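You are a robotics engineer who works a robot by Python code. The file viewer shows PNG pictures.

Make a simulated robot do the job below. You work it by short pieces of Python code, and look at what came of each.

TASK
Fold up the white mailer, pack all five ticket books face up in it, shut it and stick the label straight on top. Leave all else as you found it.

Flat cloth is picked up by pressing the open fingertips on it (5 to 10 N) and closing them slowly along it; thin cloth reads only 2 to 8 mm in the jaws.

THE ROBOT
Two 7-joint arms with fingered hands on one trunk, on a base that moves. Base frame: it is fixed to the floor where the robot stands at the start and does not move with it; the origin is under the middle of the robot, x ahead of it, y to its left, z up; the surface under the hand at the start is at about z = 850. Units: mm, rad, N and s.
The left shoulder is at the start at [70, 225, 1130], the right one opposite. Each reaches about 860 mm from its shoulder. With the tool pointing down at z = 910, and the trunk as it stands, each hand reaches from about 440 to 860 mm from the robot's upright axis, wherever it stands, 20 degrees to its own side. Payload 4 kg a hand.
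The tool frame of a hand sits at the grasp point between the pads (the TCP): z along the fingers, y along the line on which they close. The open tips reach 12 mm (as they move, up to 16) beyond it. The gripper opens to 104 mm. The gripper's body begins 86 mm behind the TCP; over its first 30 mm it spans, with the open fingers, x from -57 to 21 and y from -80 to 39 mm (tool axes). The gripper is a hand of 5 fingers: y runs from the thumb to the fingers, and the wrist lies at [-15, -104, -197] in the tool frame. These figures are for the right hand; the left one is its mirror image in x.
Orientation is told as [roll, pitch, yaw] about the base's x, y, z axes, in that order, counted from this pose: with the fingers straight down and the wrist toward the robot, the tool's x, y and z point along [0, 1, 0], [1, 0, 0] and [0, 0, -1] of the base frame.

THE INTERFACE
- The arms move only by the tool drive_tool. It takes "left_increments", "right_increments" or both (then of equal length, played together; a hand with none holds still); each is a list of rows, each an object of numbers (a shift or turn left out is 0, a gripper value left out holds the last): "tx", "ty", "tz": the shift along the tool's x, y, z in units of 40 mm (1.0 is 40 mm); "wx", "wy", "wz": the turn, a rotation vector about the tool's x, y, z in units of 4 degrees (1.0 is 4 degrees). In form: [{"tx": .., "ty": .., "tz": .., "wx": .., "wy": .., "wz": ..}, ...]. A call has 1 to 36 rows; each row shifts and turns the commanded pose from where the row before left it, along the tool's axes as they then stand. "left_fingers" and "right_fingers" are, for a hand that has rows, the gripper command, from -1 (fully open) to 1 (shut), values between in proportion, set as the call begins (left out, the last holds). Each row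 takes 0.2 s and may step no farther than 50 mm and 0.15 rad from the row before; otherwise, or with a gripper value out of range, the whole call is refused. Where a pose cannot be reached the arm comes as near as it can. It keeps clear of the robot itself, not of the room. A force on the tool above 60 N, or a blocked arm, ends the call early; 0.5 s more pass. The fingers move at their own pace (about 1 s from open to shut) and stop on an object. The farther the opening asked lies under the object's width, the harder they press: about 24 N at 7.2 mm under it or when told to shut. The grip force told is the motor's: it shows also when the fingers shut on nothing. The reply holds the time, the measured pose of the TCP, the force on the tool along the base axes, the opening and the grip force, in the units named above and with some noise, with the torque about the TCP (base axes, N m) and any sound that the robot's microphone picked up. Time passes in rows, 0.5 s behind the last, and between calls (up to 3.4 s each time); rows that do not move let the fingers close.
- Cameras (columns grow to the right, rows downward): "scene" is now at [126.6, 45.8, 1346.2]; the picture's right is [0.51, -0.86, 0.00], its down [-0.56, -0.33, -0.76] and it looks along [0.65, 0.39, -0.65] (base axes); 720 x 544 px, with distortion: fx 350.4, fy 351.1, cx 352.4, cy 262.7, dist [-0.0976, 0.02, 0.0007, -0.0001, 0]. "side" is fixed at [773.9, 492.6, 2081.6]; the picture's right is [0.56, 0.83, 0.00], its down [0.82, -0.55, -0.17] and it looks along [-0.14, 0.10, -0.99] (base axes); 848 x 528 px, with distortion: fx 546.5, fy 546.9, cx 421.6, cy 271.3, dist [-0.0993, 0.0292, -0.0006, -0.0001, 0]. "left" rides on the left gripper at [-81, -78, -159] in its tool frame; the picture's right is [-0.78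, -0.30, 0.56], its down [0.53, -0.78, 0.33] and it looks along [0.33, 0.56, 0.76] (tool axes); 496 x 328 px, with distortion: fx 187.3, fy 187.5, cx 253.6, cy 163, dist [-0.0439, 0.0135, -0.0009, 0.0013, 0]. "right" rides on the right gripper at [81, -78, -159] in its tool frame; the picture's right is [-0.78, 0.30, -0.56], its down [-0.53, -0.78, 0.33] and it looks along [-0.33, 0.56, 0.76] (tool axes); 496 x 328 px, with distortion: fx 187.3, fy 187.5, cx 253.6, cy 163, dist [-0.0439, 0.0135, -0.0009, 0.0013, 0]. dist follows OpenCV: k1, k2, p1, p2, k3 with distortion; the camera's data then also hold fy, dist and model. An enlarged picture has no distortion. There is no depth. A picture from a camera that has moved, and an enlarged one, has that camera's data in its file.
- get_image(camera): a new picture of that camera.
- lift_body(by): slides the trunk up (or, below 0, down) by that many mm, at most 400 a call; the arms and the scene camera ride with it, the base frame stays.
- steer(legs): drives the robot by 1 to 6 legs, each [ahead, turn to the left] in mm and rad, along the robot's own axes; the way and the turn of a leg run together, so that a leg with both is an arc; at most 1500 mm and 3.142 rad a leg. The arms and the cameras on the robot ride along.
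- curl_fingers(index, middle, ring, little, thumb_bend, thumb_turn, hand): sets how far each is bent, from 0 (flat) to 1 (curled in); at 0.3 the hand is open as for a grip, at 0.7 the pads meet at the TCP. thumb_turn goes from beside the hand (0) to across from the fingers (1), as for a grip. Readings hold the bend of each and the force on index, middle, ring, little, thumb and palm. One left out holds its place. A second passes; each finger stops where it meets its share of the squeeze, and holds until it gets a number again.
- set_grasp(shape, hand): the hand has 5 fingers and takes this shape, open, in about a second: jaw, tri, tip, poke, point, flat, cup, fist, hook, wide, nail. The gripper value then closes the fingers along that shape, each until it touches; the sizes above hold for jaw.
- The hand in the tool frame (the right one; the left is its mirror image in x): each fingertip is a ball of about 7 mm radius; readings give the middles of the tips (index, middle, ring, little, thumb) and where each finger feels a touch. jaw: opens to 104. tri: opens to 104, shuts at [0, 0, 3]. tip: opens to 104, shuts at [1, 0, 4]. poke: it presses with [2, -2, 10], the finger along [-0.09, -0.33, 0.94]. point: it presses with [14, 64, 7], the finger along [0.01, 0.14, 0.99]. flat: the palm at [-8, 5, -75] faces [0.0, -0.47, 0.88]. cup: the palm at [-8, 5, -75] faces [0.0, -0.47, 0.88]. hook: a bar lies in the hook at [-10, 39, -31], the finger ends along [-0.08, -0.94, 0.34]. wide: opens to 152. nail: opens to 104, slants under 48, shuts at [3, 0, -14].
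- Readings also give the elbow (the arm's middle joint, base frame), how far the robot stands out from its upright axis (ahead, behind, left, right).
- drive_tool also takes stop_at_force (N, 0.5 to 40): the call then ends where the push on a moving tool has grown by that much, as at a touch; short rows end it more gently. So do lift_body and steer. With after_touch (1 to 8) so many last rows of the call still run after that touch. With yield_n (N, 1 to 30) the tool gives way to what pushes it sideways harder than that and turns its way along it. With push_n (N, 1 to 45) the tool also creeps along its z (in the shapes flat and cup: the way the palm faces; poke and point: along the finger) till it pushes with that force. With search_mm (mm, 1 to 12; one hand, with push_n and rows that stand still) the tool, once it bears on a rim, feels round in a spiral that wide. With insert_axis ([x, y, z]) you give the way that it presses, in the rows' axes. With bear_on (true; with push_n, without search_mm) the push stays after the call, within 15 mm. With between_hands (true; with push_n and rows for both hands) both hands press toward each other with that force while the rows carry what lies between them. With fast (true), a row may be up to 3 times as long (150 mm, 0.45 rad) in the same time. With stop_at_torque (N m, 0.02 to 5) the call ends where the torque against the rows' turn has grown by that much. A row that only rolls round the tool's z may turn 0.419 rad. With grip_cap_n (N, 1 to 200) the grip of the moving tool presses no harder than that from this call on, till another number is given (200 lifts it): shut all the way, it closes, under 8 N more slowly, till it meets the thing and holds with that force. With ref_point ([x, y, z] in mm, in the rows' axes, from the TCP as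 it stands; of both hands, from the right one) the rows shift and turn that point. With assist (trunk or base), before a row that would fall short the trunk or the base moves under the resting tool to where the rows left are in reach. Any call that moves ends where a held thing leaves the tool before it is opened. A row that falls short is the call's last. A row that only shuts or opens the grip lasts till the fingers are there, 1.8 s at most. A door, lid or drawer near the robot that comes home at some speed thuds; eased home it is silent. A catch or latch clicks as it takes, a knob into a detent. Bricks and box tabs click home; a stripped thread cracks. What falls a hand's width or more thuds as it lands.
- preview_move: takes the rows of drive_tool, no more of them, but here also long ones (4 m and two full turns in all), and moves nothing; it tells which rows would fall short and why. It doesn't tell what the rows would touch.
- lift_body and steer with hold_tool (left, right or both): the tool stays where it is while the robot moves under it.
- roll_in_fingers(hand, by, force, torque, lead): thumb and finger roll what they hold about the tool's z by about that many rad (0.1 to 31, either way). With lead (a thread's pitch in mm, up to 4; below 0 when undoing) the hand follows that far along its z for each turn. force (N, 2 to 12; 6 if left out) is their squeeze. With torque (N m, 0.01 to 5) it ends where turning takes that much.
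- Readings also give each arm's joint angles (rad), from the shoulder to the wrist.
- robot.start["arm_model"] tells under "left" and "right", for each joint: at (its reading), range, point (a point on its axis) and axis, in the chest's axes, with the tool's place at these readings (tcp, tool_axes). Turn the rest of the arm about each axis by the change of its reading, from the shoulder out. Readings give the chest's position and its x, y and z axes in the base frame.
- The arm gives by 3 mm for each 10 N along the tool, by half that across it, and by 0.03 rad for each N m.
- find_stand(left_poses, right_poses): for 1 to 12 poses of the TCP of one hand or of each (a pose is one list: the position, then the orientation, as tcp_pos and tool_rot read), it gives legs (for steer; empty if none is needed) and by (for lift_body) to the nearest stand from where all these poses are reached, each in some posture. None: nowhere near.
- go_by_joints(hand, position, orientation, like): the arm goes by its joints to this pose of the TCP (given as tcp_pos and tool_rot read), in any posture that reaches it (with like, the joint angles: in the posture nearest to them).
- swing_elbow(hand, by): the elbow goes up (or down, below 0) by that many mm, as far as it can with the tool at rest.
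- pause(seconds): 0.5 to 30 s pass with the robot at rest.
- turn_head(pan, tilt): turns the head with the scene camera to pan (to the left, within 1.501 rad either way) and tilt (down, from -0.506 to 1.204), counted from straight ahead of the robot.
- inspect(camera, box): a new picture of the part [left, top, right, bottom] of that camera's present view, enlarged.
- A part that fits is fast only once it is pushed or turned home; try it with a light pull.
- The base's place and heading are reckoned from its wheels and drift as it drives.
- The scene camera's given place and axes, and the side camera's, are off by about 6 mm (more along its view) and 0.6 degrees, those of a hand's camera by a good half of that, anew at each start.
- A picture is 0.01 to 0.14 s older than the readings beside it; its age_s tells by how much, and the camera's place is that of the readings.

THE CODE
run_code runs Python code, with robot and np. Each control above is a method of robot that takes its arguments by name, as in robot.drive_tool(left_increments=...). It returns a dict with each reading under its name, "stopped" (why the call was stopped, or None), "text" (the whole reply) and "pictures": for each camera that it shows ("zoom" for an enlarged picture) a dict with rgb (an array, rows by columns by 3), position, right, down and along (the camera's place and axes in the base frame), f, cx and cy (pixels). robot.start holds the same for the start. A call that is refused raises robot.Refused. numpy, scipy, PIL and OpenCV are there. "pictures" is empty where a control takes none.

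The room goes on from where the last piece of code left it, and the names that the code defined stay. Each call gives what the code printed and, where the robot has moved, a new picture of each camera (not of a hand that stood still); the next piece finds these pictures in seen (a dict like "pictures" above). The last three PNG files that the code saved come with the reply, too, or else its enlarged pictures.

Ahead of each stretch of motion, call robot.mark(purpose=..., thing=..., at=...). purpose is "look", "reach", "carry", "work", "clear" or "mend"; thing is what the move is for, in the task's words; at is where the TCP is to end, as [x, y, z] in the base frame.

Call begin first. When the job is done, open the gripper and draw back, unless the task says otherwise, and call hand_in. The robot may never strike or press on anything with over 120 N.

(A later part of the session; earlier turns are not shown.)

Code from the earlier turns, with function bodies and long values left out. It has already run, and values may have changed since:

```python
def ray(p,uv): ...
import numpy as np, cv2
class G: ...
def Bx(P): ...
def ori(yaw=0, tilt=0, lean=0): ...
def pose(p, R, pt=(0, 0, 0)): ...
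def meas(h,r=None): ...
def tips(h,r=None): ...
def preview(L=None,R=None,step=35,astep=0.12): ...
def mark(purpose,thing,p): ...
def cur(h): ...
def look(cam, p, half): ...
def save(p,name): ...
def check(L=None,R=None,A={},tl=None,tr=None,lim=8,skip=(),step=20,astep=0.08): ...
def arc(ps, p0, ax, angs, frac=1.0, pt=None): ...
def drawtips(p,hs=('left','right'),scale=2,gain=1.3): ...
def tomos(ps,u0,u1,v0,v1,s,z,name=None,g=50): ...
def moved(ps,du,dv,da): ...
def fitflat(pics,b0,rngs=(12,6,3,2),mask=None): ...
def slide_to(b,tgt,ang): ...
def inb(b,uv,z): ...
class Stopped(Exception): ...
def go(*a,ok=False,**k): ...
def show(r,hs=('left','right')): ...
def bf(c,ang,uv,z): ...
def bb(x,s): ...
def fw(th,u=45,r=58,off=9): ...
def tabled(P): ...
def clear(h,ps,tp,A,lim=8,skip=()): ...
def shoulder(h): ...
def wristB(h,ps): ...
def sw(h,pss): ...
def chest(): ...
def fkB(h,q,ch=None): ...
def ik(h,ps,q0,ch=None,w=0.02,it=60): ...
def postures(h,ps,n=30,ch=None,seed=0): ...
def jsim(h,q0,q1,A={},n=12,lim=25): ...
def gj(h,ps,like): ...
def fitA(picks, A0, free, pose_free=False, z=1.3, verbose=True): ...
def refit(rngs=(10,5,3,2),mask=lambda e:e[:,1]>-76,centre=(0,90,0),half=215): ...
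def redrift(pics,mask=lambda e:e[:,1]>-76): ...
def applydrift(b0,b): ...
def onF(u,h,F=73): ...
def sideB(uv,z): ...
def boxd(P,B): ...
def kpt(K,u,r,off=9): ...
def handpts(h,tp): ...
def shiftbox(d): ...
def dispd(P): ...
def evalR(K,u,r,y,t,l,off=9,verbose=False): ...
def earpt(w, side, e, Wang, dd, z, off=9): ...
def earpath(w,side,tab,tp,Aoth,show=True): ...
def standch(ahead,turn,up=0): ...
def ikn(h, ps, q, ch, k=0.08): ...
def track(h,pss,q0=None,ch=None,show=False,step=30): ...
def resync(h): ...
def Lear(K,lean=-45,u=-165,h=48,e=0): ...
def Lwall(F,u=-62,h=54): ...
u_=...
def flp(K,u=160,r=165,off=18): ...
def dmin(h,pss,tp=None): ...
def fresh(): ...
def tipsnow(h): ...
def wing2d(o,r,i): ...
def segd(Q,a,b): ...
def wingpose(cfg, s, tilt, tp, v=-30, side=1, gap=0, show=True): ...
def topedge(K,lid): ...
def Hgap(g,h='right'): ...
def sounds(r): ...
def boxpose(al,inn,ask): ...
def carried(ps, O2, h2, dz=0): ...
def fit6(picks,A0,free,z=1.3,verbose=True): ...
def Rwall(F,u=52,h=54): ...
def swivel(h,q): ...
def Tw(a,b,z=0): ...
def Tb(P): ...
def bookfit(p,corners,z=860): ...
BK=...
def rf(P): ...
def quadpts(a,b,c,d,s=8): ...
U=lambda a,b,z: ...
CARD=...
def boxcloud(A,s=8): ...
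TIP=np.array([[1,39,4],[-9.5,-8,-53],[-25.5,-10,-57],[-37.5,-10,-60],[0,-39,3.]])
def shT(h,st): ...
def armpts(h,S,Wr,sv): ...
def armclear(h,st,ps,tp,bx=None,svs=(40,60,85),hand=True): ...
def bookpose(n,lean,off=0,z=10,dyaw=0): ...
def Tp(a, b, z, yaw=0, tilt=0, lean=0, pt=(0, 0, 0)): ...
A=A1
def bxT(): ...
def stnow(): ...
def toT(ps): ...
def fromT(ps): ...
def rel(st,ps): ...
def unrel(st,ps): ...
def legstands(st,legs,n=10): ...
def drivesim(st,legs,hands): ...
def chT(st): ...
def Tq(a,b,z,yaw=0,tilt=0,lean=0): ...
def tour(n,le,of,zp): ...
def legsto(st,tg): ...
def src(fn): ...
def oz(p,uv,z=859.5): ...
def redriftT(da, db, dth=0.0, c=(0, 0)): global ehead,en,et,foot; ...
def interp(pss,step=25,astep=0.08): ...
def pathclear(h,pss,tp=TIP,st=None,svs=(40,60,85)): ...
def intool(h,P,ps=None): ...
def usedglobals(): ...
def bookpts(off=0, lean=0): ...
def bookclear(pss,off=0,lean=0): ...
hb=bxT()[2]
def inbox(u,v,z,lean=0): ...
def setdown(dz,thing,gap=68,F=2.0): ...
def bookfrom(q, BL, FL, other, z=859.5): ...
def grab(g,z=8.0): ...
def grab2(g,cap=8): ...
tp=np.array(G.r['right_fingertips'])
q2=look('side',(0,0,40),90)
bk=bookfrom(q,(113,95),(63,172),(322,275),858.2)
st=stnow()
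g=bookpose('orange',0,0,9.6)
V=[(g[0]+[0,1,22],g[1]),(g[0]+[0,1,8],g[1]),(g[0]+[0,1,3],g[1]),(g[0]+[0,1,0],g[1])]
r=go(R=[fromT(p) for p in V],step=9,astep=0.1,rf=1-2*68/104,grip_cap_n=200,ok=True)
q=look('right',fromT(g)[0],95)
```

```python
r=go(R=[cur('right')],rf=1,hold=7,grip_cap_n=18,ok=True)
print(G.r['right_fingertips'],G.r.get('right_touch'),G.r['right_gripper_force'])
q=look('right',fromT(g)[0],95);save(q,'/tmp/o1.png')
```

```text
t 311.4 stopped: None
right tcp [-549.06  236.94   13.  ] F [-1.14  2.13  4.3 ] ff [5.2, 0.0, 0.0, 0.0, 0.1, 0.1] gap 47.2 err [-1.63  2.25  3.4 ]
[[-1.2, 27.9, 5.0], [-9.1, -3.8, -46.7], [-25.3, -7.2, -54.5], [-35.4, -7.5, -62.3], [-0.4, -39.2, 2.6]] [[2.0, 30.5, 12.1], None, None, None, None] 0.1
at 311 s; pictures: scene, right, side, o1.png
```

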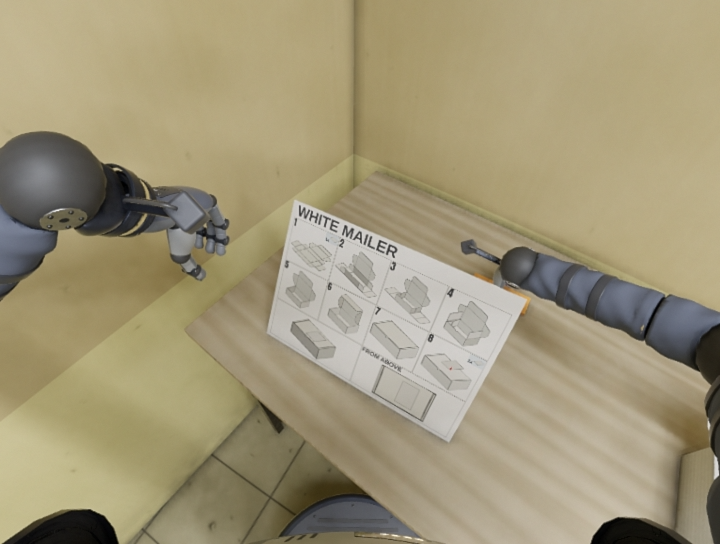

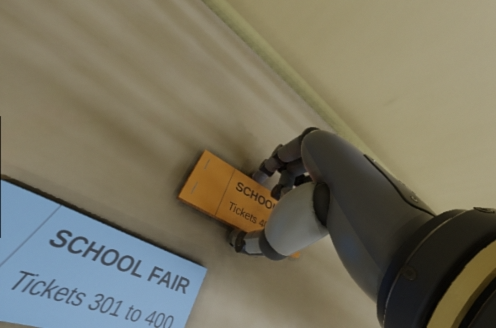

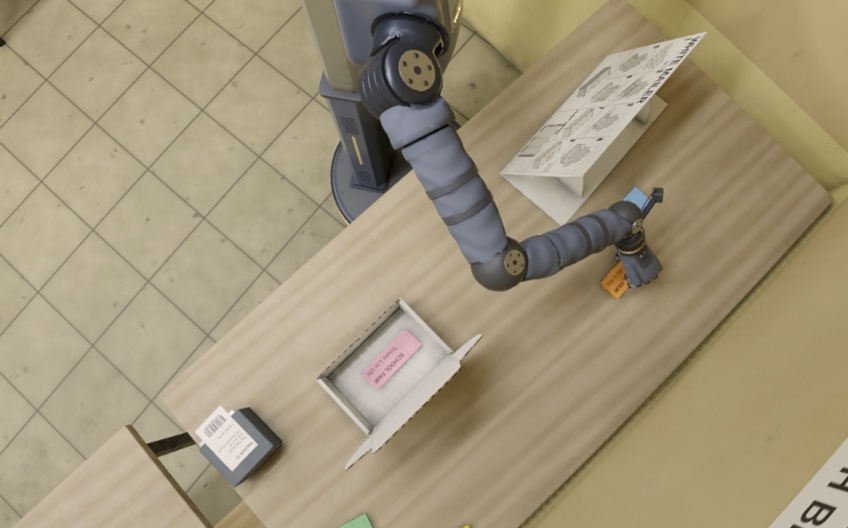

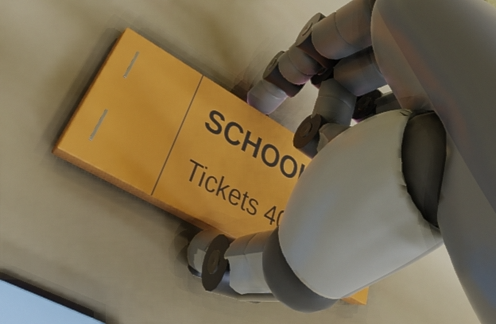

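```python
resync('right');c1=toT(cur('right'))
tg=(np.r_[c1[0][:2],10.6],ori(BK['orange'][1],2.0,0))
r=go(R=[fromT(tg)],rf=1,hold=7,ok=True)
print(G.r['right_fingertips'],G.r.get('right_touch'),G.r['right_gripper_force'],G.r['right_tool_rot'])
print(tips('right'))
q=look('right',fromT(g)[0],95);save(q,'/tmp/o1.png')
```

```text
right aim - reading [ 1.5 -2.4 -2.8]
t 313.2 stopped: None
right tcp [-548.63  233.11   12.9 ] F [-0.13  0.43  3.4 ] ff [17.0, 0.0, 0.0, 0.0, 21.3, 0.0] gap 42.4 err [-1.04 -1.39  2.3 ]
[[-1.2, 22.1, 4.5], [-8.9, -2.4, -59.2], [-24.5, -5.6, -64.9], [-36.5, -6.3, -70.2], [-0.7, -38.4, 2.3]] [[-0.7, 17.3, 3.9], None, None, None, [1.4, -35.2, 5.2]] 18.2 [-0.003, -0.021, 0.2]
[[-547.92  255.32    8.87]
 [-539.83  229.66   72.06]
 [-524.17  226.7    77.74]
 [-512.17  226.17   83.06]
 [-547.04  194.79    9.8 ]]
at 313 s; pictures: scene, right, side, o1.png
```

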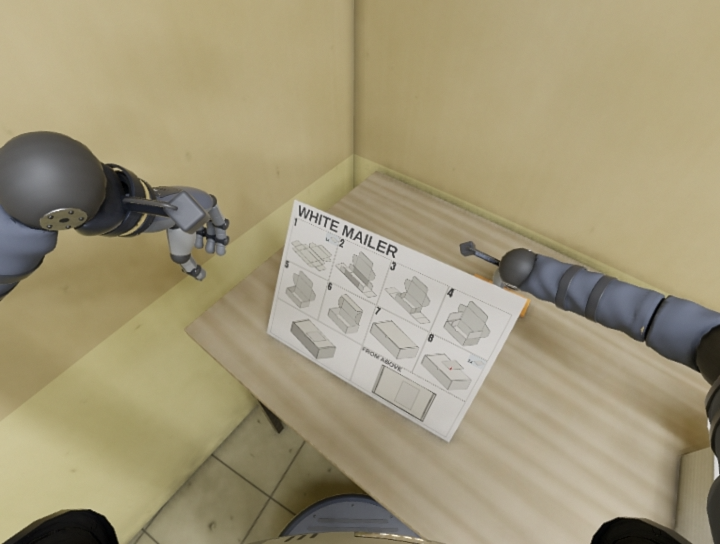

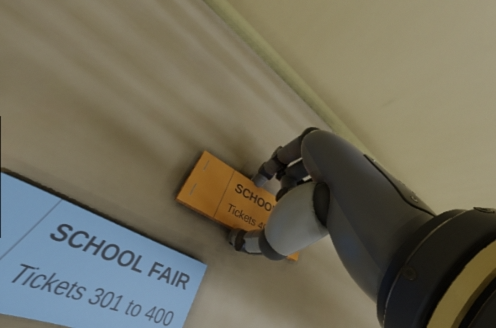

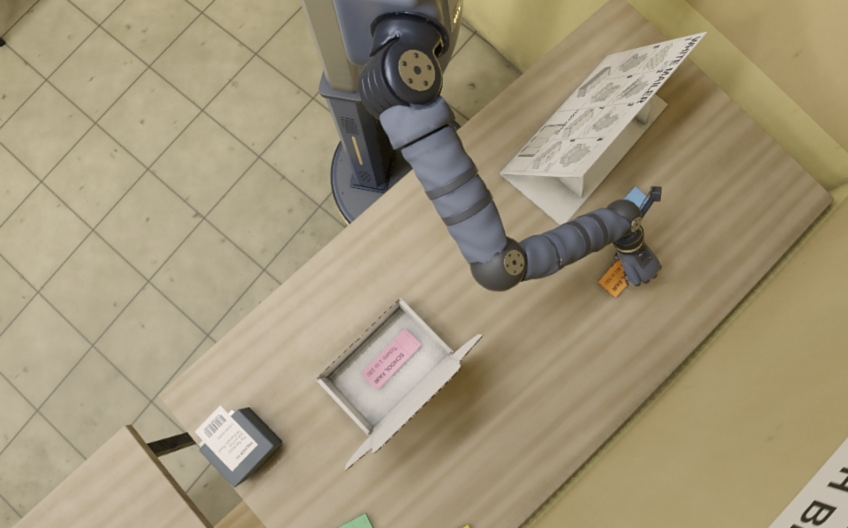

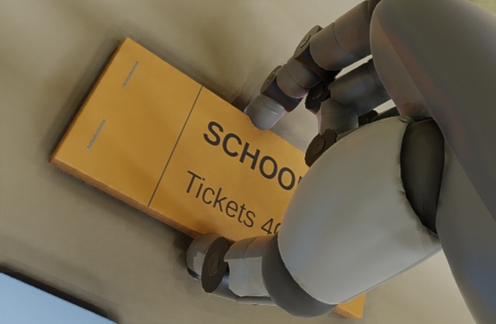

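```python
mark('carry','orange ticket book',(-20,-3,24))
resync('right');c1=toT(cur('right'))
r=go(R=[fromT((c1[0]+[0,0,9],c1[1])),fromT((c1[0]+[8,0,18],c1[1]))],step=7,ok=True)
def gripinfo():
    tp=np.array(G.r['right_fingertips']);tc=G.r.get('right_touch');Rm=meas('right',G.r)[1]
    if not tc: print('no touch');return
    for i in (0,4):
        if tc[i]: d=np.array(tc[i])-tp[i];print(i,tp[i],tc[i],'down from centre',round(-(Rm@d)[2],1))
gripinfo()
q=look('right',cur('right')[0],90);save(q,'/tmp/o1.png')
```

```text
right aim - reading [ 0.9  1.3 -3.1]
t 314.3 stopped: None
right tcp [-539.9   234.19   28.1 ] F [-0.61  0.01 -1.5 ] ff [18.8, 0.1, 0.0, 0.1, 18.8, 0.0] gap 41.5 err [-0.18  0.01  0.31]
0 [-1.3 21.7  3.3] [-0.5, 18.9, 4.5] down from centre 1.3
4 [ -0.7 -38.4   2.3] [0.7, -32.6, 3.1] down from centre 0.7
at 314 s; pictures: scene, right, side, o1.png
```

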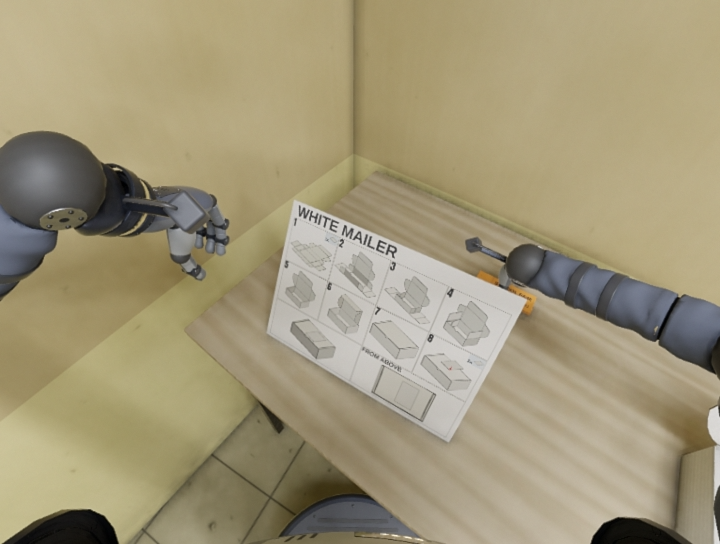

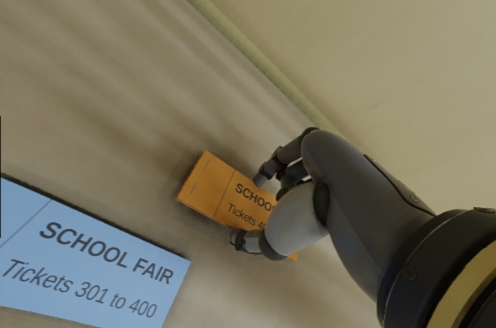

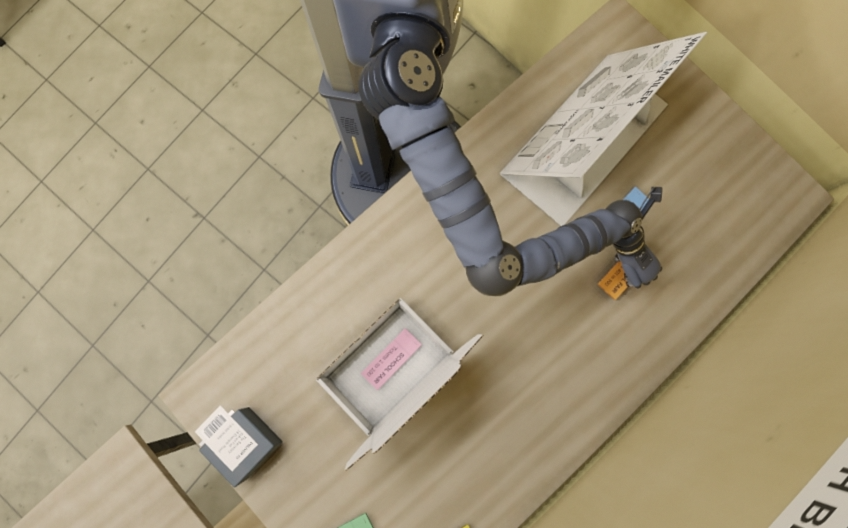

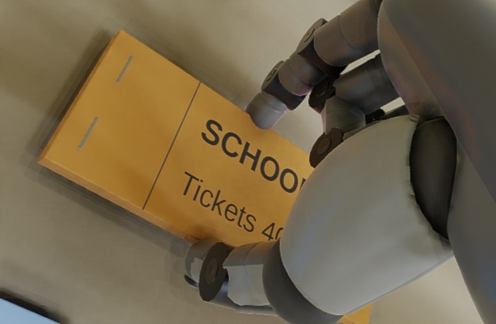

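```python
def heldbook(q,BL,FL,other=None,zt=3.5):
    P0_,R_=meas('right',G.r);out=[]
    for uv in (BL,FL)+((other,) if other else ()):
        d=ray(q,np.array(uv,float));o=(q['position']-P0_)@R_;d=d@R_;out.append(o+d*(zt-o[2])/d[2])
    out=np.array(out);print(out.round(1));m=(out[0]+out[1])/2;return m[0]-69.5,m[1]
bx_,by_=heldbook(q,(121,30),(39,159),(145,210));print(bx_,by_)
u_,v_=-20.3+bx_,-4.2-by_
def inb2(u,v,z,tilt=1.5,yaw=0.9): return toT(pose((u,v,z),ori(yaw,tilt,0)))
V=[Tq(470,495,36,2.8,1.5),Tq(385,430,52,2.5,1.5),Tq(290,330,96,2.5,1.5),Tq(200,294,112,2.5,1.5),inb2(-44,v_-3,113),inb2(u_-1,v_,96),inb2(u_,v_,55),inb2(u_,v_,30)]
c1=toT(cur('right'));tp=np.array(G.r['right_fingertips'])
pathclear('right',[c1]+V[:4],tp);bookclear([c1]+V[:-2],0,0);check(R=[fromT(p) for p in V],A=A,lim=25,skip=('base',))
assert abs(bx_)<8 and abs(by_)<10
r=go(R=[fromT(p) for p in V],step=28,ok=True);gripinfo()
q=look('right',cur('right')[0],110);save(q,'/tmp/o1.png')
```

```text
Traceback (most recent call last):
  File "code210", line 6, in <module>
    bx_,by_=heldbook(q,(121,30),(39,159),(145,210));print(bx_,by_)
            ~~~~~~~~^^^^^^^^^^^^^^^^^^^^^^^^^^^^^^^
  File "code210", line 4, in heldbook
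    d=ray(q,np.array(uv,float));o=(q['position']-P0_)@R_;d=d@R_;out.append(o+d*(zt-o[2])/d[2])
                                                                                         ~^^^
IndexError: index 2 is out of bounds for axis 0 with size 1
at 314 s; pictures: none, as the robot has not moved
```

```python
def heldbook(q,BL,FL,other=None,zt=3.5):
    P0_,R_=meas('right',G.r);out=[]
    for uv in (BL,FL)+((other,) if other else ()):
        d=np.ravel(ray(q,np.array(uv,float)));o=(q['position']-P0_)@R_;d=d@R_;out.append(o+d*(zt-o[2])/d[2])
    out=np.array(out);print(out.round(1));m=(out[0]+out[1])/2;return m[0]-69.5,m[1]
bx_,by_=heldbook(q,(121,30),(39,159),(145,210));print(bx_,by_)
u_,v_=-20.3+bx_,-4.2-by_
def inb2(u,v,z,tilt=1.5,yaw=0.9): return toT(pose((u,v,z),ori(yaw,tilt,0)))
V=[Tq(470,495,36,2.8,1.5),Tq(385,430,52,2.5,1.5),Tq(290,330,96,2.5,1.5),Tq(200,294,112,2.5,1.5),inb2(-44,v_-3,113),inb2(u_-1,v_,96),inb2(u_,v_,55),inb2(u_,v_,30)]
c1=toT(cur('right'));tp=np.array(G.r['right_fingertips'])
pathclear('right',[c1]+V[:4],tp);bookclear([c1]+V[:-2],0,0);check(R=[fromT(p) for p in V],A=A,lim=25,skip=('base',))
assert abs(bx_)<8 and abs(by_)<10
r=go(R=[fromT(p) for p in V],step=28,ok=True);gripinfo()
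q=look('right',cur('right')[0],110);save(q,'/tmp/o1.png')
```

```text
[[ 64.1  18.5   3.5]
 [ 65.2 -34.3   3.5]
 [ 28.4 -33.2   3.5]]
-4.832559616656681 -7.8948166225266725
{'card': (43, 0), 'disp': (342, 12), 'box': (44, 18), 'table': (116, 9)} L 268 500 20
book-box (17, 407, 54) book-card (97, 14) 56
34 hands (424.9, 'index2', 'cam', 0) [(('right', 'th2', 'table'), (19.1, 0)), (('right', 'thumbT', 'table'), (19.1, 0)), (('right', 'indexT', 'table'), (19.9, 0)), (('right', 'th2', 'rL'), (21.5, 25)), (('right', 'thumbT', 'rL'), (21.5, 25)), (('right', 'th2', 'iL'), (21.5, 25)), (('right', 'thumbT', 'iL'), (21.5, 25)), (('right', 'indexT', 'rL'), (22.5, 25))]
t 319.9 stopped: None
right tcp [-24.     3.91  29.4 ] F [ 0.19 -0.64 -0.5 ] ff [17.3, 0.0, 0.0, 0.1, 17.3, 0.0] gap 40.7 err [ 1.13  0.22 -0.6 ]
0 [ 0.3 22.9  3.8] [0.7, 19.0, 3.9] down from centre 0.2
4 [  1.8 -36.9   2.8] [2.4, -33.1, 1.8] down from centre -1.1
at 320 s; pictures: scene, right, side, o1.png
```

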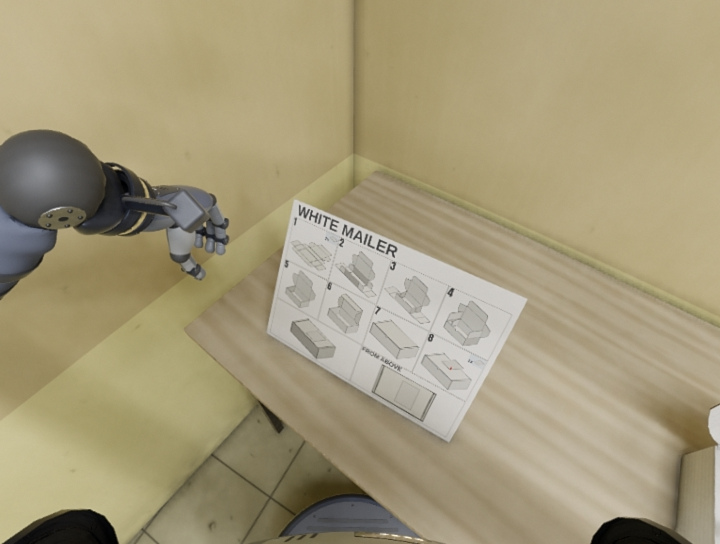

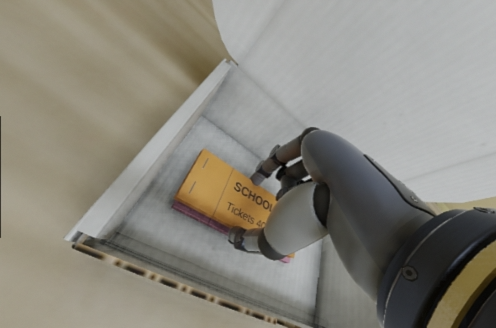

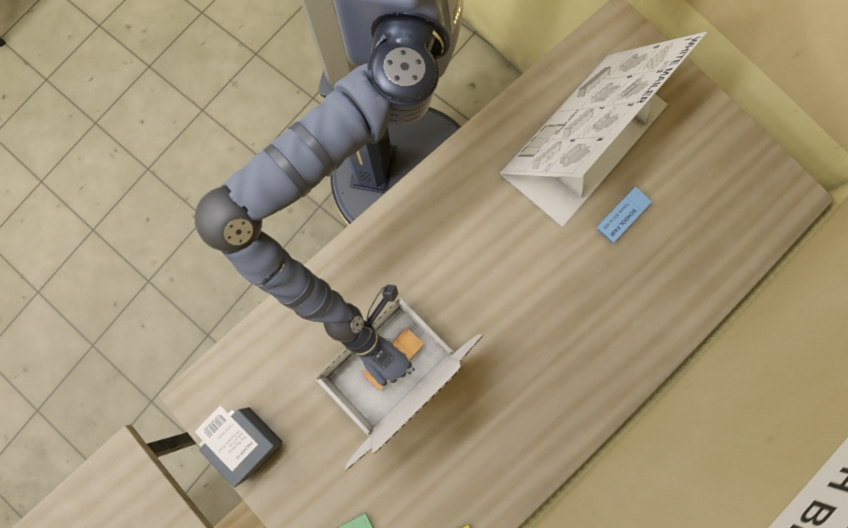

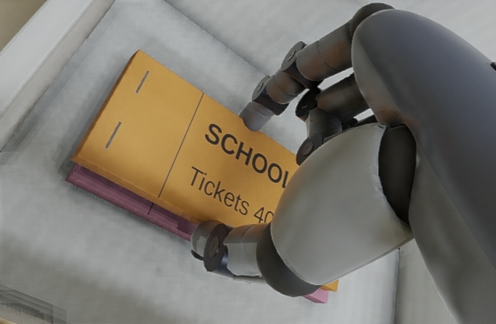

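```python
setdown(10,'orange ticket book',gap=76)
q=look('right',cur('right')[0],110);save(q,'/tmp/o1.png')
```

```text
t 321.0 stopped: stopped in row 2 (right hand): the force on the tool changed by as much as was asked; the commanded pose now lies on the row's line, as far along as the tool got
right tcp [-25.1    4.01  25.3 ] F [-0.22 -0.67  0.8 ] ff [17.8, 0.0, 0.1, 0.1, 17.8, 0.1] gap 40.0 err [0.03 0.31 5.3 ]
right aim - reading [ 0.6 -0.6 -1.4]
touch z [-24.55   3.38  23.85] [-0.7, 0.1, 0.8]
t 322.9 stopped: None
right tcp [-23.93   5.42  25.  ] F [0.16 0.89 0.1 ] ff [0.0, 0.0, 0.0, 0.1, 0.1, 0.0] gap 77.9 err [0.61 2.04 0.65]
[[-0.4, 44.4, 3.7], [-8.2, -4.4, -47.5], [-24.6, -6.3, -56.0], [-36.1, -8.6, -61.5], [0.0, -45.8, 2.1]]
at 323 s; pictures: scene, right, side, o1.png
```

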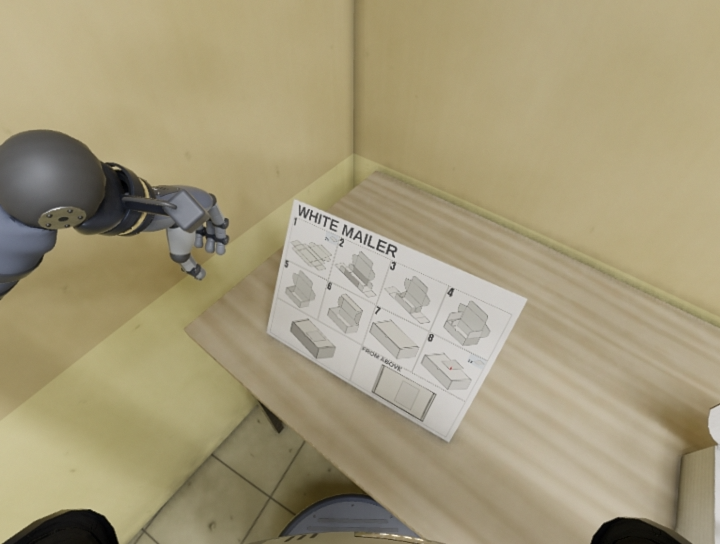

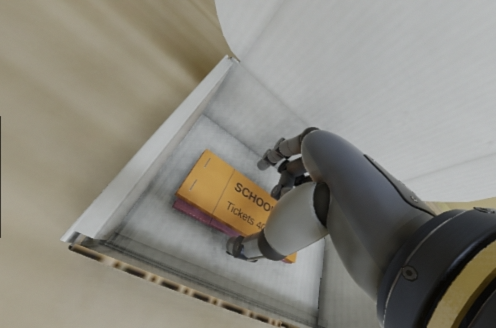

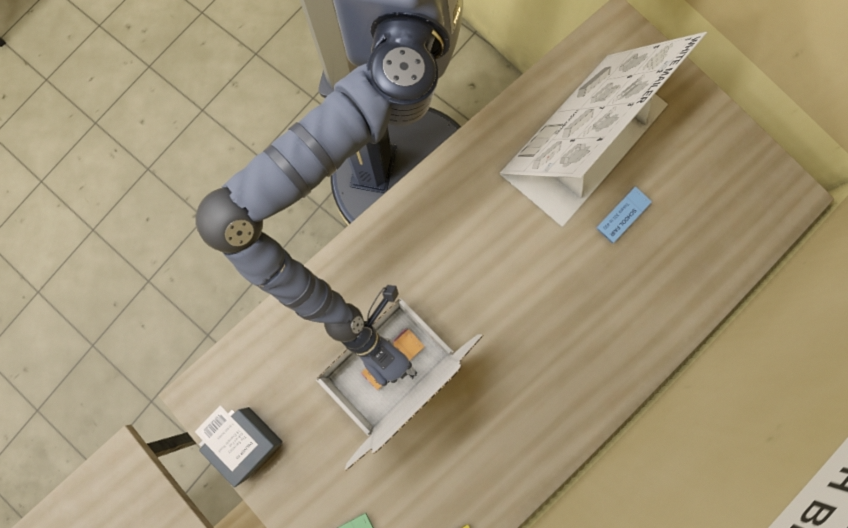

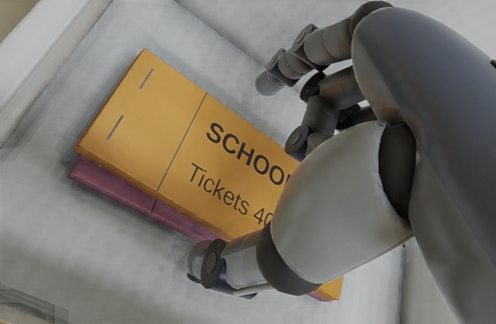

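```python
st=stnow()
for le,of in ((40,45),(35,50),(30,50),(45,45),(42,25)):
    print(le,of,[armclear('right',st,bookpose('blue',le,of,13),TIP,bxT(),(sv,)) for sv in (50,95)])
for a_,b_ in ((450,445),(470,470),(430,430),(490,490)):
    print(a_,b_,[armclear('right',st,Tq(a_,b_,12,2.2),TIP,bxT(),(sv,)) for sv in (50,95)])
le=36;g=bookpose('blue',le,48,13)
V=[inbox(-23,2,60),inbox(-28,-6,102,4),inbox(-70,-10,110,10),Tq(190,290,110,hb,0,18),Tq(300,335,95,2,0,26),Tq(430,410,62,2,0,le),(g[0]+[50,4,32],g[1]),(g[0]+[8,0,16],g[1])]
c1=toT(cur('right'));tp=np.array(G.r['right_fingertips'])
pathclear('right',V[2:],tp,svs=(50,75,100))
track('right',[fromT(p) for p in V],show=True)
check(R=[fromT(p) for p in V],A=A,lim=30,skip=('base',))
preview(R=[fromT(p) for p in V])
print(CARD)
```

```text
40 45 [{'L': 446, 'card': 40, 'disp': 415, 'table': 108, 'box': 85}, {'L': 446, 'card': 40, 'disp': 446, 'table': 108, 'box': 86}]
35 50 [{'L': 440, 'card': 31, 'disp': 417, 'table': 120, 'box': 85}, {'L': 440, 'card': 31, 'disp': 453, 'table': 120, 'box': 86}]
30 50 [{'L': 437, 'card': 19, 'disp': 423, 'table': 130, 'box': 86}, {'L': 437, 'card': 19, 'disp': 465, 'table': 130, 'box': 87}]
45 45 [{'L': 451, 'card': 42, 'disp': 411, 'table': 96, 'box': 87}, {'L': 451, 'card': 42, 'disp': 437, 'table': 96, 'box': 85}]
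42 25 [{'L': 453, 'card': 34, 'disp': 424, 'table': 103, 'box': 86}, {'L': 453, 'card': 34, 'disp': 459, 'table': 103, 'box': 88}]
450 445 [{'L': 420, 'card': 56, 'disp': 402, 'table': 137, 'box': 86}, {'L': 420, 'card': 56, 'disp': 433, 'table': 163, 'box': 89}]
470 470 [{'L': 445, 'card': 58, 'disp': 420, 'table': 140, 'box': 87}, {'L': 445, 'card': 58, 'disp': 452, 'table': 163, 'box': 85}]
430 430 [{'L': 404, 'card': 55, 'disp': 390, 'table': 136, 'box': 92}, {'L': 404, 'card': 55, 'disp': 416, 'table': 163, 'box': 98}]
490 490 [{'L': 466, 'card': 63, 'disp': 438, 'table': 144, 'box': 96}, {'L': 466, 'card': 63, 'disp': 472, 'table': 163, 'box': 88}]
{'card': (28, 22), 'disp': (287, 0), 'box': (20, 2), 'table': (131, 24)} L 318 428 25
[-23.   2.  60.] [ 1.23  2.26 -2.24  1.85 -0.25 -0.07  1.89] (0, 2, 0.3) elb [  -7. -285.  508.]
[-28.  -6. 102.] [ 1.11  2.34 -2.11  1.9   0.02  0.04  1.7 ] (0, 2, 0.22) elb [ -15. -300.  543.]
[-70. -10. 110.] [ 1.09  2.36 -2.09  1.99  0.28  0.06  1.51] (0, 2, 0.21) elb [ -17. -303.  549.]
[-186.   -4.  110.] [ 1.19  2.3  -2.12  2.22  0.09 -0.15  1.78] (0, 2, 0.27) elb [ -10. -292.  522.]
[-295.   44.   95.] [ 1.18  1.96 -2.08  2.23 -0.23 -0.35  2.33] (0, 4, 0.29) elb [ -17. -186.  487.]
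[-423.  123.   62.] [ 0.72  1.49 -1.55  1.98 -0.29 -0.45  2.66] (0, 7, 0.34) elb [-80. -66. 421.]
[-539.  138.   45.] [ 0.49  1.14 -1.11  1.87  0.09 -0.65  2.15] (0, 4, 0.64) elb [-138.  -45.  323.]
[-581.  136.   29.] [ 0.38  0.95 -0.92  1.8   0.12 -0.72  1.95] (0, 4, 0.72) elb [-168.  -59.  268.]
34 hands (401.9, 'index2', 'cam', 33) [(('right', 'indexT', 'table'), (18.8, 33)), (('right', 'indexT', 'rL'), (19.7, 7)), (('right', 'indexT', 'iL'), (19.7, 7)), (('right', 'indexT', 'oL'), (19.8, 8)), (('right', 'th2', 'table'), (19.8, 33)), (('right', 'thumbT', 'table'), (19.8, 33)), (('right', 'index1', 'K'), (20.0, 0)), (('right', 'index1', 'lid'), (20.0, 0))]
20 rows: every row is in reach
right fingertips at the last pose, as now bent (base frame): [[811.0, 1021.0, 876.0], [770.0, 976.0, 912.0], [770.0, 957.0, 910.0], [772.0, 945.0, 908.0], [722.0, 1004.0, 877.0]]
[[-501.    150.      0.  ]
 [-501.38  153.85    6.85]
 [-501.77  157.69   13.69]
 ...
 [-597.27  262.42  216.06]
 [-597.64  266.21  223.03]
 [-598.    270.    230.  ]]
at 323 s; pictures: scene, side
```

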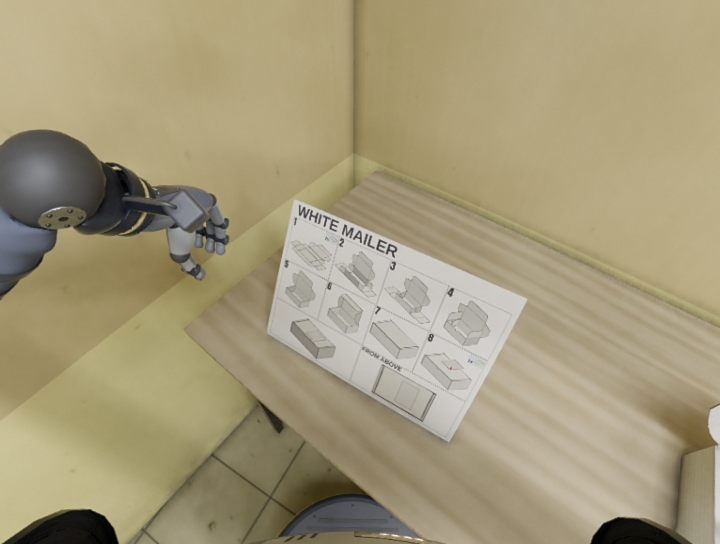

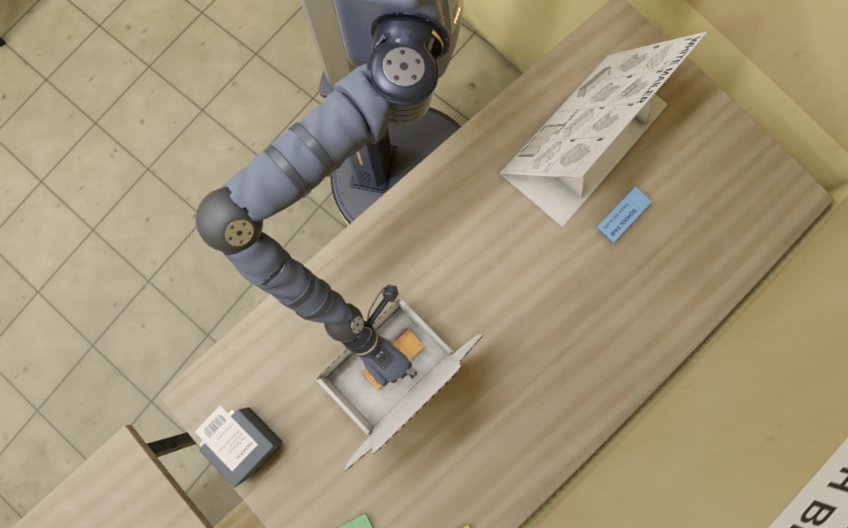

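```python
le=40;g=bookpose('blue',le,46,13,6)
V=[inbox(-23,2,60),inbox(-28,-6,102,4),inbox(-70,-10,110,10),Tq(190,290,110,hb,0,18),Tq(300,340,90,4,0,28),Tq(430,420,48,7,0,le),(g[0]+[55,8,20],g[1]),(g[0]+[6,0,13],g[1])]
pathclear('right',V[2:],tp,svs=(50,75,100))
mark('reach','blue ticket book',fromT(g)[0])
r=go(R=[fromT(p) for p in V],step=32,rf=1-2*72/104)
print(G.r['right_joint angles'],Tb(G.r['right_elbow']).round(),sounds(r))
q=look('right',fromT(g)[0]+[-25,0,0],110);save(q,'/tmp/o1.png')
q2=look('side',fromT(g)[0]+[0,-40,80],90);save(q2,'/tmp/o2.png')
```

```text
{'card': (39, 25), 'disp': (287, 0), 'box': (19, 9), 'table': (121, 25)} L 324 443 26
t 328.7 stopped: None
right tcp [-585.52  135.38   26.8 ] F [ 0.64 -0.42 -0.6 ] ff [0.0, 0.1, 0.0, 0.0, 0.1, 0.0] gap 75.9 err [-0.52 -0.31  0.8 ]
[0.977, 1.056, -1.733, 1.745, -0.154, -0.52, 2.585] [193. 295. 350.] []
at 329 s; pictures: scene, right, side, o1.png, o2.png
```

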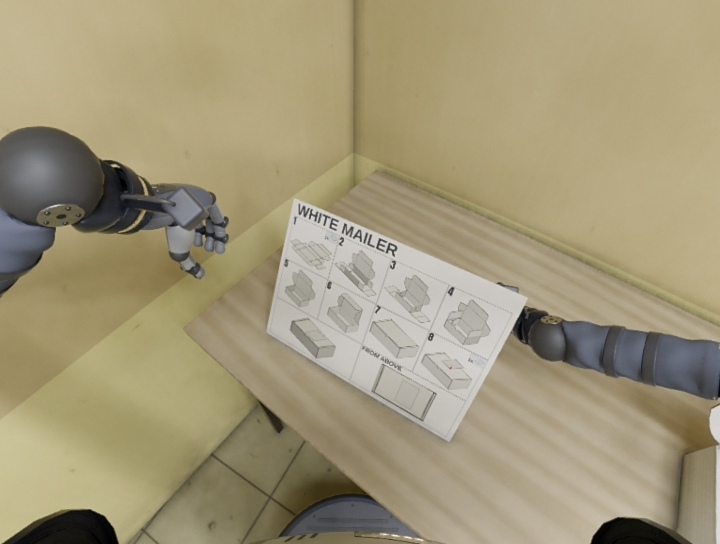

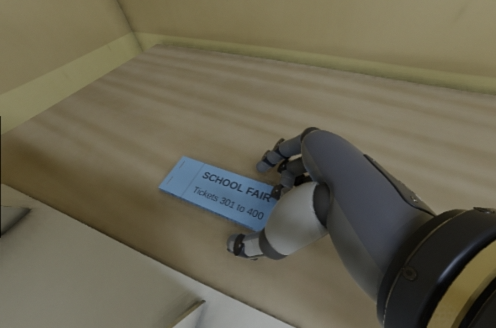

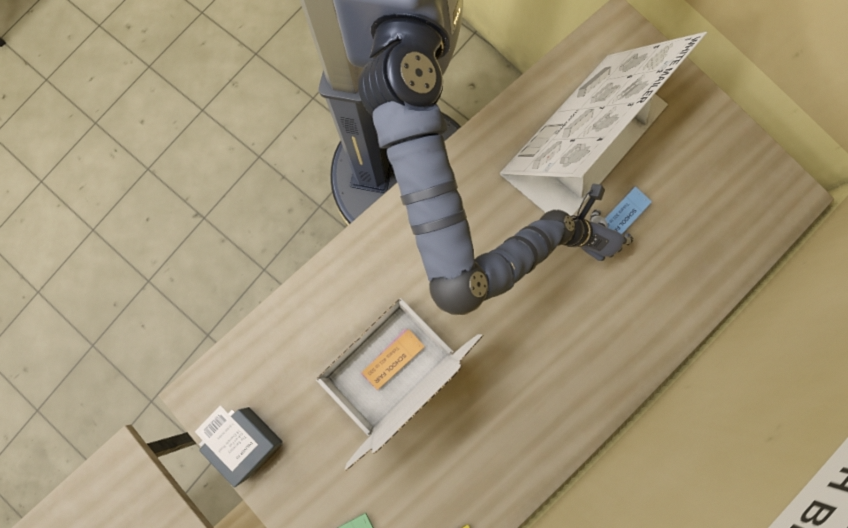

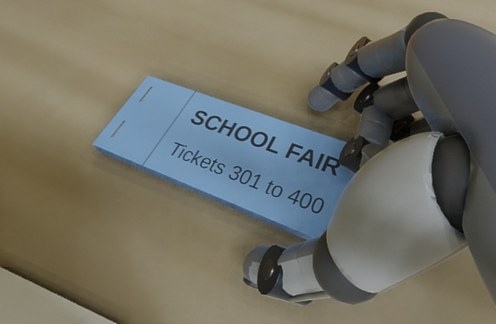

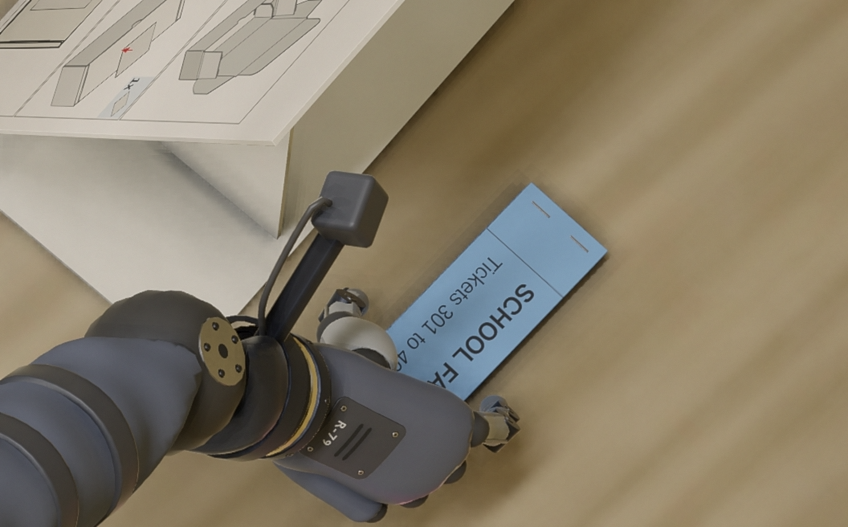

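```python
bk=bookfrom(q,(151,76),(93,146),(312,237),858.2);print(bk,BK['blue'])
assert np.linalg.norm(bk[0]-BK['blue'][0])<6
resync('right')
g=bookpose('blue',le,44,12.6,6);g=(g[0]+[0,bk[0][1]-BK['blue'][0][1],0],g[1])
r=go(R=[fromT(g)],step=6,ok=True);print(G.r.get('right_touch'))
assert G.r['right_tcp_pos'][2]<865
r=go(R=[cur('right')],rf=1,hold=6,grip_cap_n=4,ok=True);gripinfo();print(G.r['right_gripper_force'])
q=look('right',fromT(g)[0]+[-25,0,0],110);save(q,'/tmp/o1.png')
```

```text
(array([643.6, 420.4]), np.float64(2.3), np.float64(53.2), np.float64(131.7)) (array([644.6, 416.5]), 2.2)
right aim - reading [-0.2  0.1 -0. ]
t 329.6 stopped: None
right tcp [-594.42  140.12   13.2 ] F [ 0.29 -0.66  0.  ] ff [0.0, 0.0, 0.0, 0.1, 0.0, 0.1] gap 75.9 err [-1.54  0.38  0.6 ]
None
t 332.4 stopped: None
right tcp [-594.01  140.15   13.3 ] F [-0.75  0.95  0.7 ] ff [3.8, 0.0, 0.0, 0.0, 3.7, 0.0] gap 47.6 err [-1.13  0.41  0.7 ]
0 [ 0.8 30.5  4. ] [0.2, 24.7, 5.6] down from centre 1.6
4 [  0.4 -33.7   3.1] [-0.9, -27.7, 3.9] down from centre 1.5
3.7
at 332 s; pictures: scene, right, side, o1.png
```

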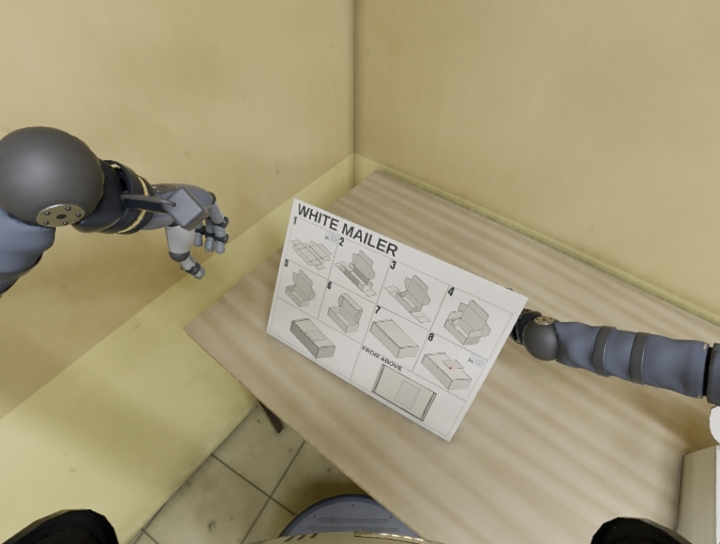

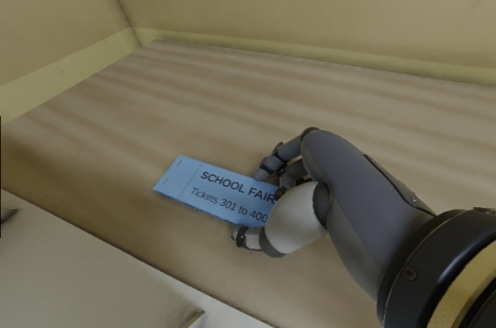

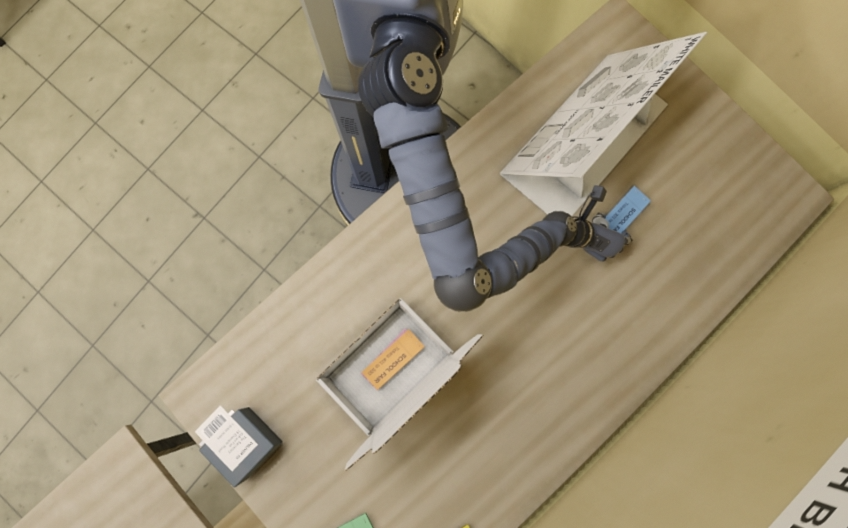

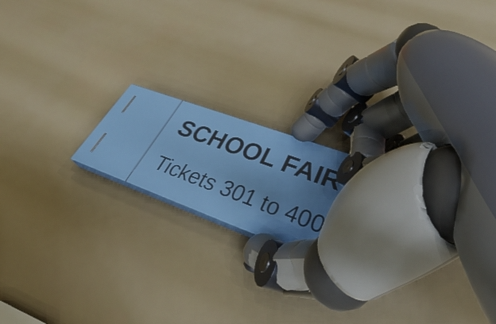

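```python
c1=toT(cur('right'));a0,b0=-c1[0][0],c1[0][1];z0=c1[0][2]+0.4
V=[Tq(a0-45,b0+12,z0,8.2,0,40),Tq(a0-110,b0+35,z0,8.2,0,34),Tq(428,470,z0,8.2,0,20)]
pathclear('right',[c1]+V,np.array(G.r['right_fingertips']),svs=(50,75,100))
mark('carry','blue ticket book',fromT(V[-1])[0])
r=go(R=[fromT(p) for p in V],step=20,ok=True);gripinfo()
q=look('right',cur('right')[0]+[-35,0,0],110);save(q,'/tmp/o1.png')
```

```text
{'card': (50, 0), 'disp': (360, 9), 'box': (54, 8), 'table': (108, 0)} L 446 456 10
t 334.7 stopped: None
right tcp [-418.91  183.08   13.8 ] F [-0.66 -0.29  2.  ] ff [3.9, 0.1, 0.1, 0.0, 3.5, 0.0] gap 47.3 err [0.05 0.36 0.8 ]
0 [ 0.3 28.5  4.4] [0.4, 23.8, 4.9] down from centre 0.4
4 [  0.4 -33.7   3.1] [-1.6, -27.3, 4.3] down from centre 1.8
at 335 s; pictures: scene, right, side, o1.png
```

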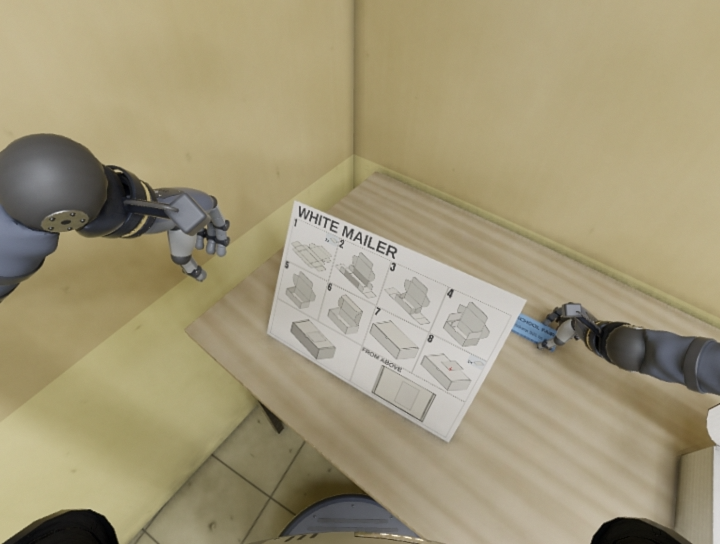

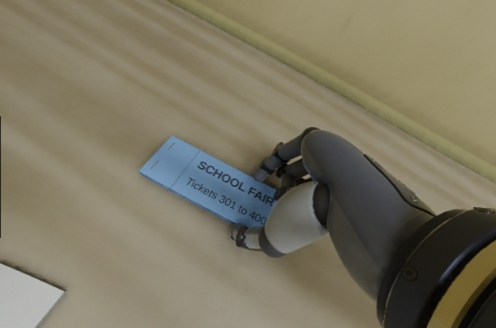

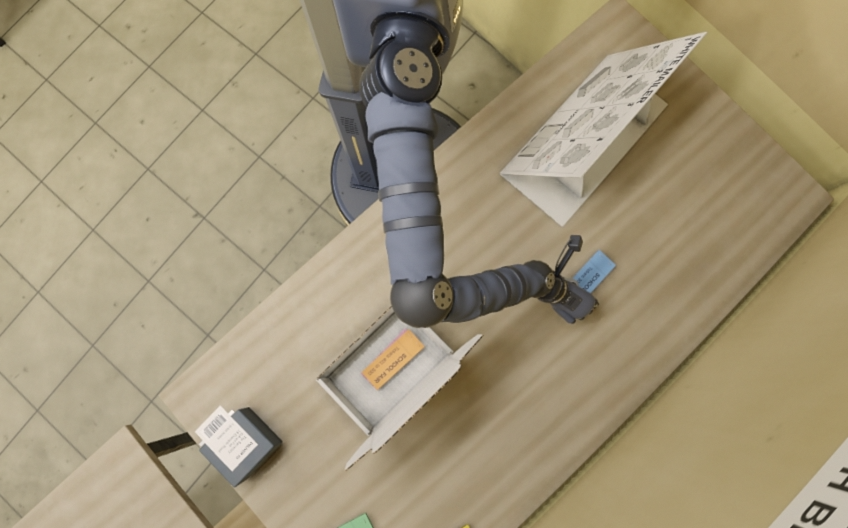

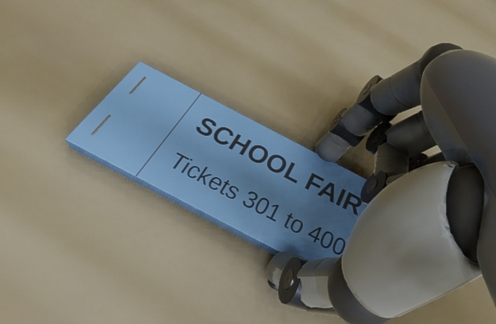

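```python
bk=bookfrom(q,(140,62),(66,139),(268,245),858.2);print(bk)
BK['blue']=(bk[0],bk[1]);resync('right');c1=toT(cur('right'))
def gpose(n,z=11.4,tilt=1.3):
    c,yw=BK[n][:2];return (np.array([-c[0],c[1],z]),ori(yw,tilt,0))
g=gpose('blue');print(c1[0],g[0])
V=[(c1[0]+[0,0,1.5],c1[1]),(c1[0]+[-2,0,4],c1[1]),(g[0]+[4,0,7],g[1]),(g[0]+[0,0,3],g[1]),g]
pathclear('right',[c1]+V,svs=(50,75,100))
mark('reach','blue ticket book',fromT(g)[0])
r=go(R=[fromT(c1)],rf=1-2*68/104,hold=1,grip_cap_n=18,ok=True)
r=go(R=[fromT(p) for p in V[1:]],step=8,astep=0.08,ok=True);print(G.r.get('right_touch'),G.r['right_fingertips'])
q=look('right',fromT(g)[0],95);save(q,'/tmp/o1.png')
```

```text
(array([469.2, 465. ]), np.float64(2.8), np.float64(51.3), np.float64(99.5))
right aim - reading [ 0.4 -0.5 -0.6]
[-427.53  469.85   13.24] [-469.2  465.    11.4]
{'card': (52, 8), 'disp': (362, 0), 'box': (54, 0), 'table': (138, 0)} L 433 449 10
t 336.3 stopped: None
right tcp [-418.98  183.29   13.3 ] F [-0.29  0.66 -0.4 ] ff [0.1, 0.1, 0.0, 0.0, 0.0, 0.0] gap 70.0 err [-0.48  0.74  0.06]
t 338.2 stopped: None
right tcp [-461.11  178.33   12.7 ] F [0.12 0.69 2.4 ] ff [0.1, 0.0, 0.0, 0.0, 2.6, 0.0] gap 69.9 err [-0.82 -0.56  1.3 ]
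[None, None, None, None, [4.2, -48.2, 11.3]] [[-0.8, 41.0, 4.1], [-8.2, -4.7, -47.1], [-25.4, -7.0, -55.3], [-36.3, -7.8, -61.6], [0.0, -41.7, 3.5]]
at 338 s; pictures: scene, right, side, o1.png
```

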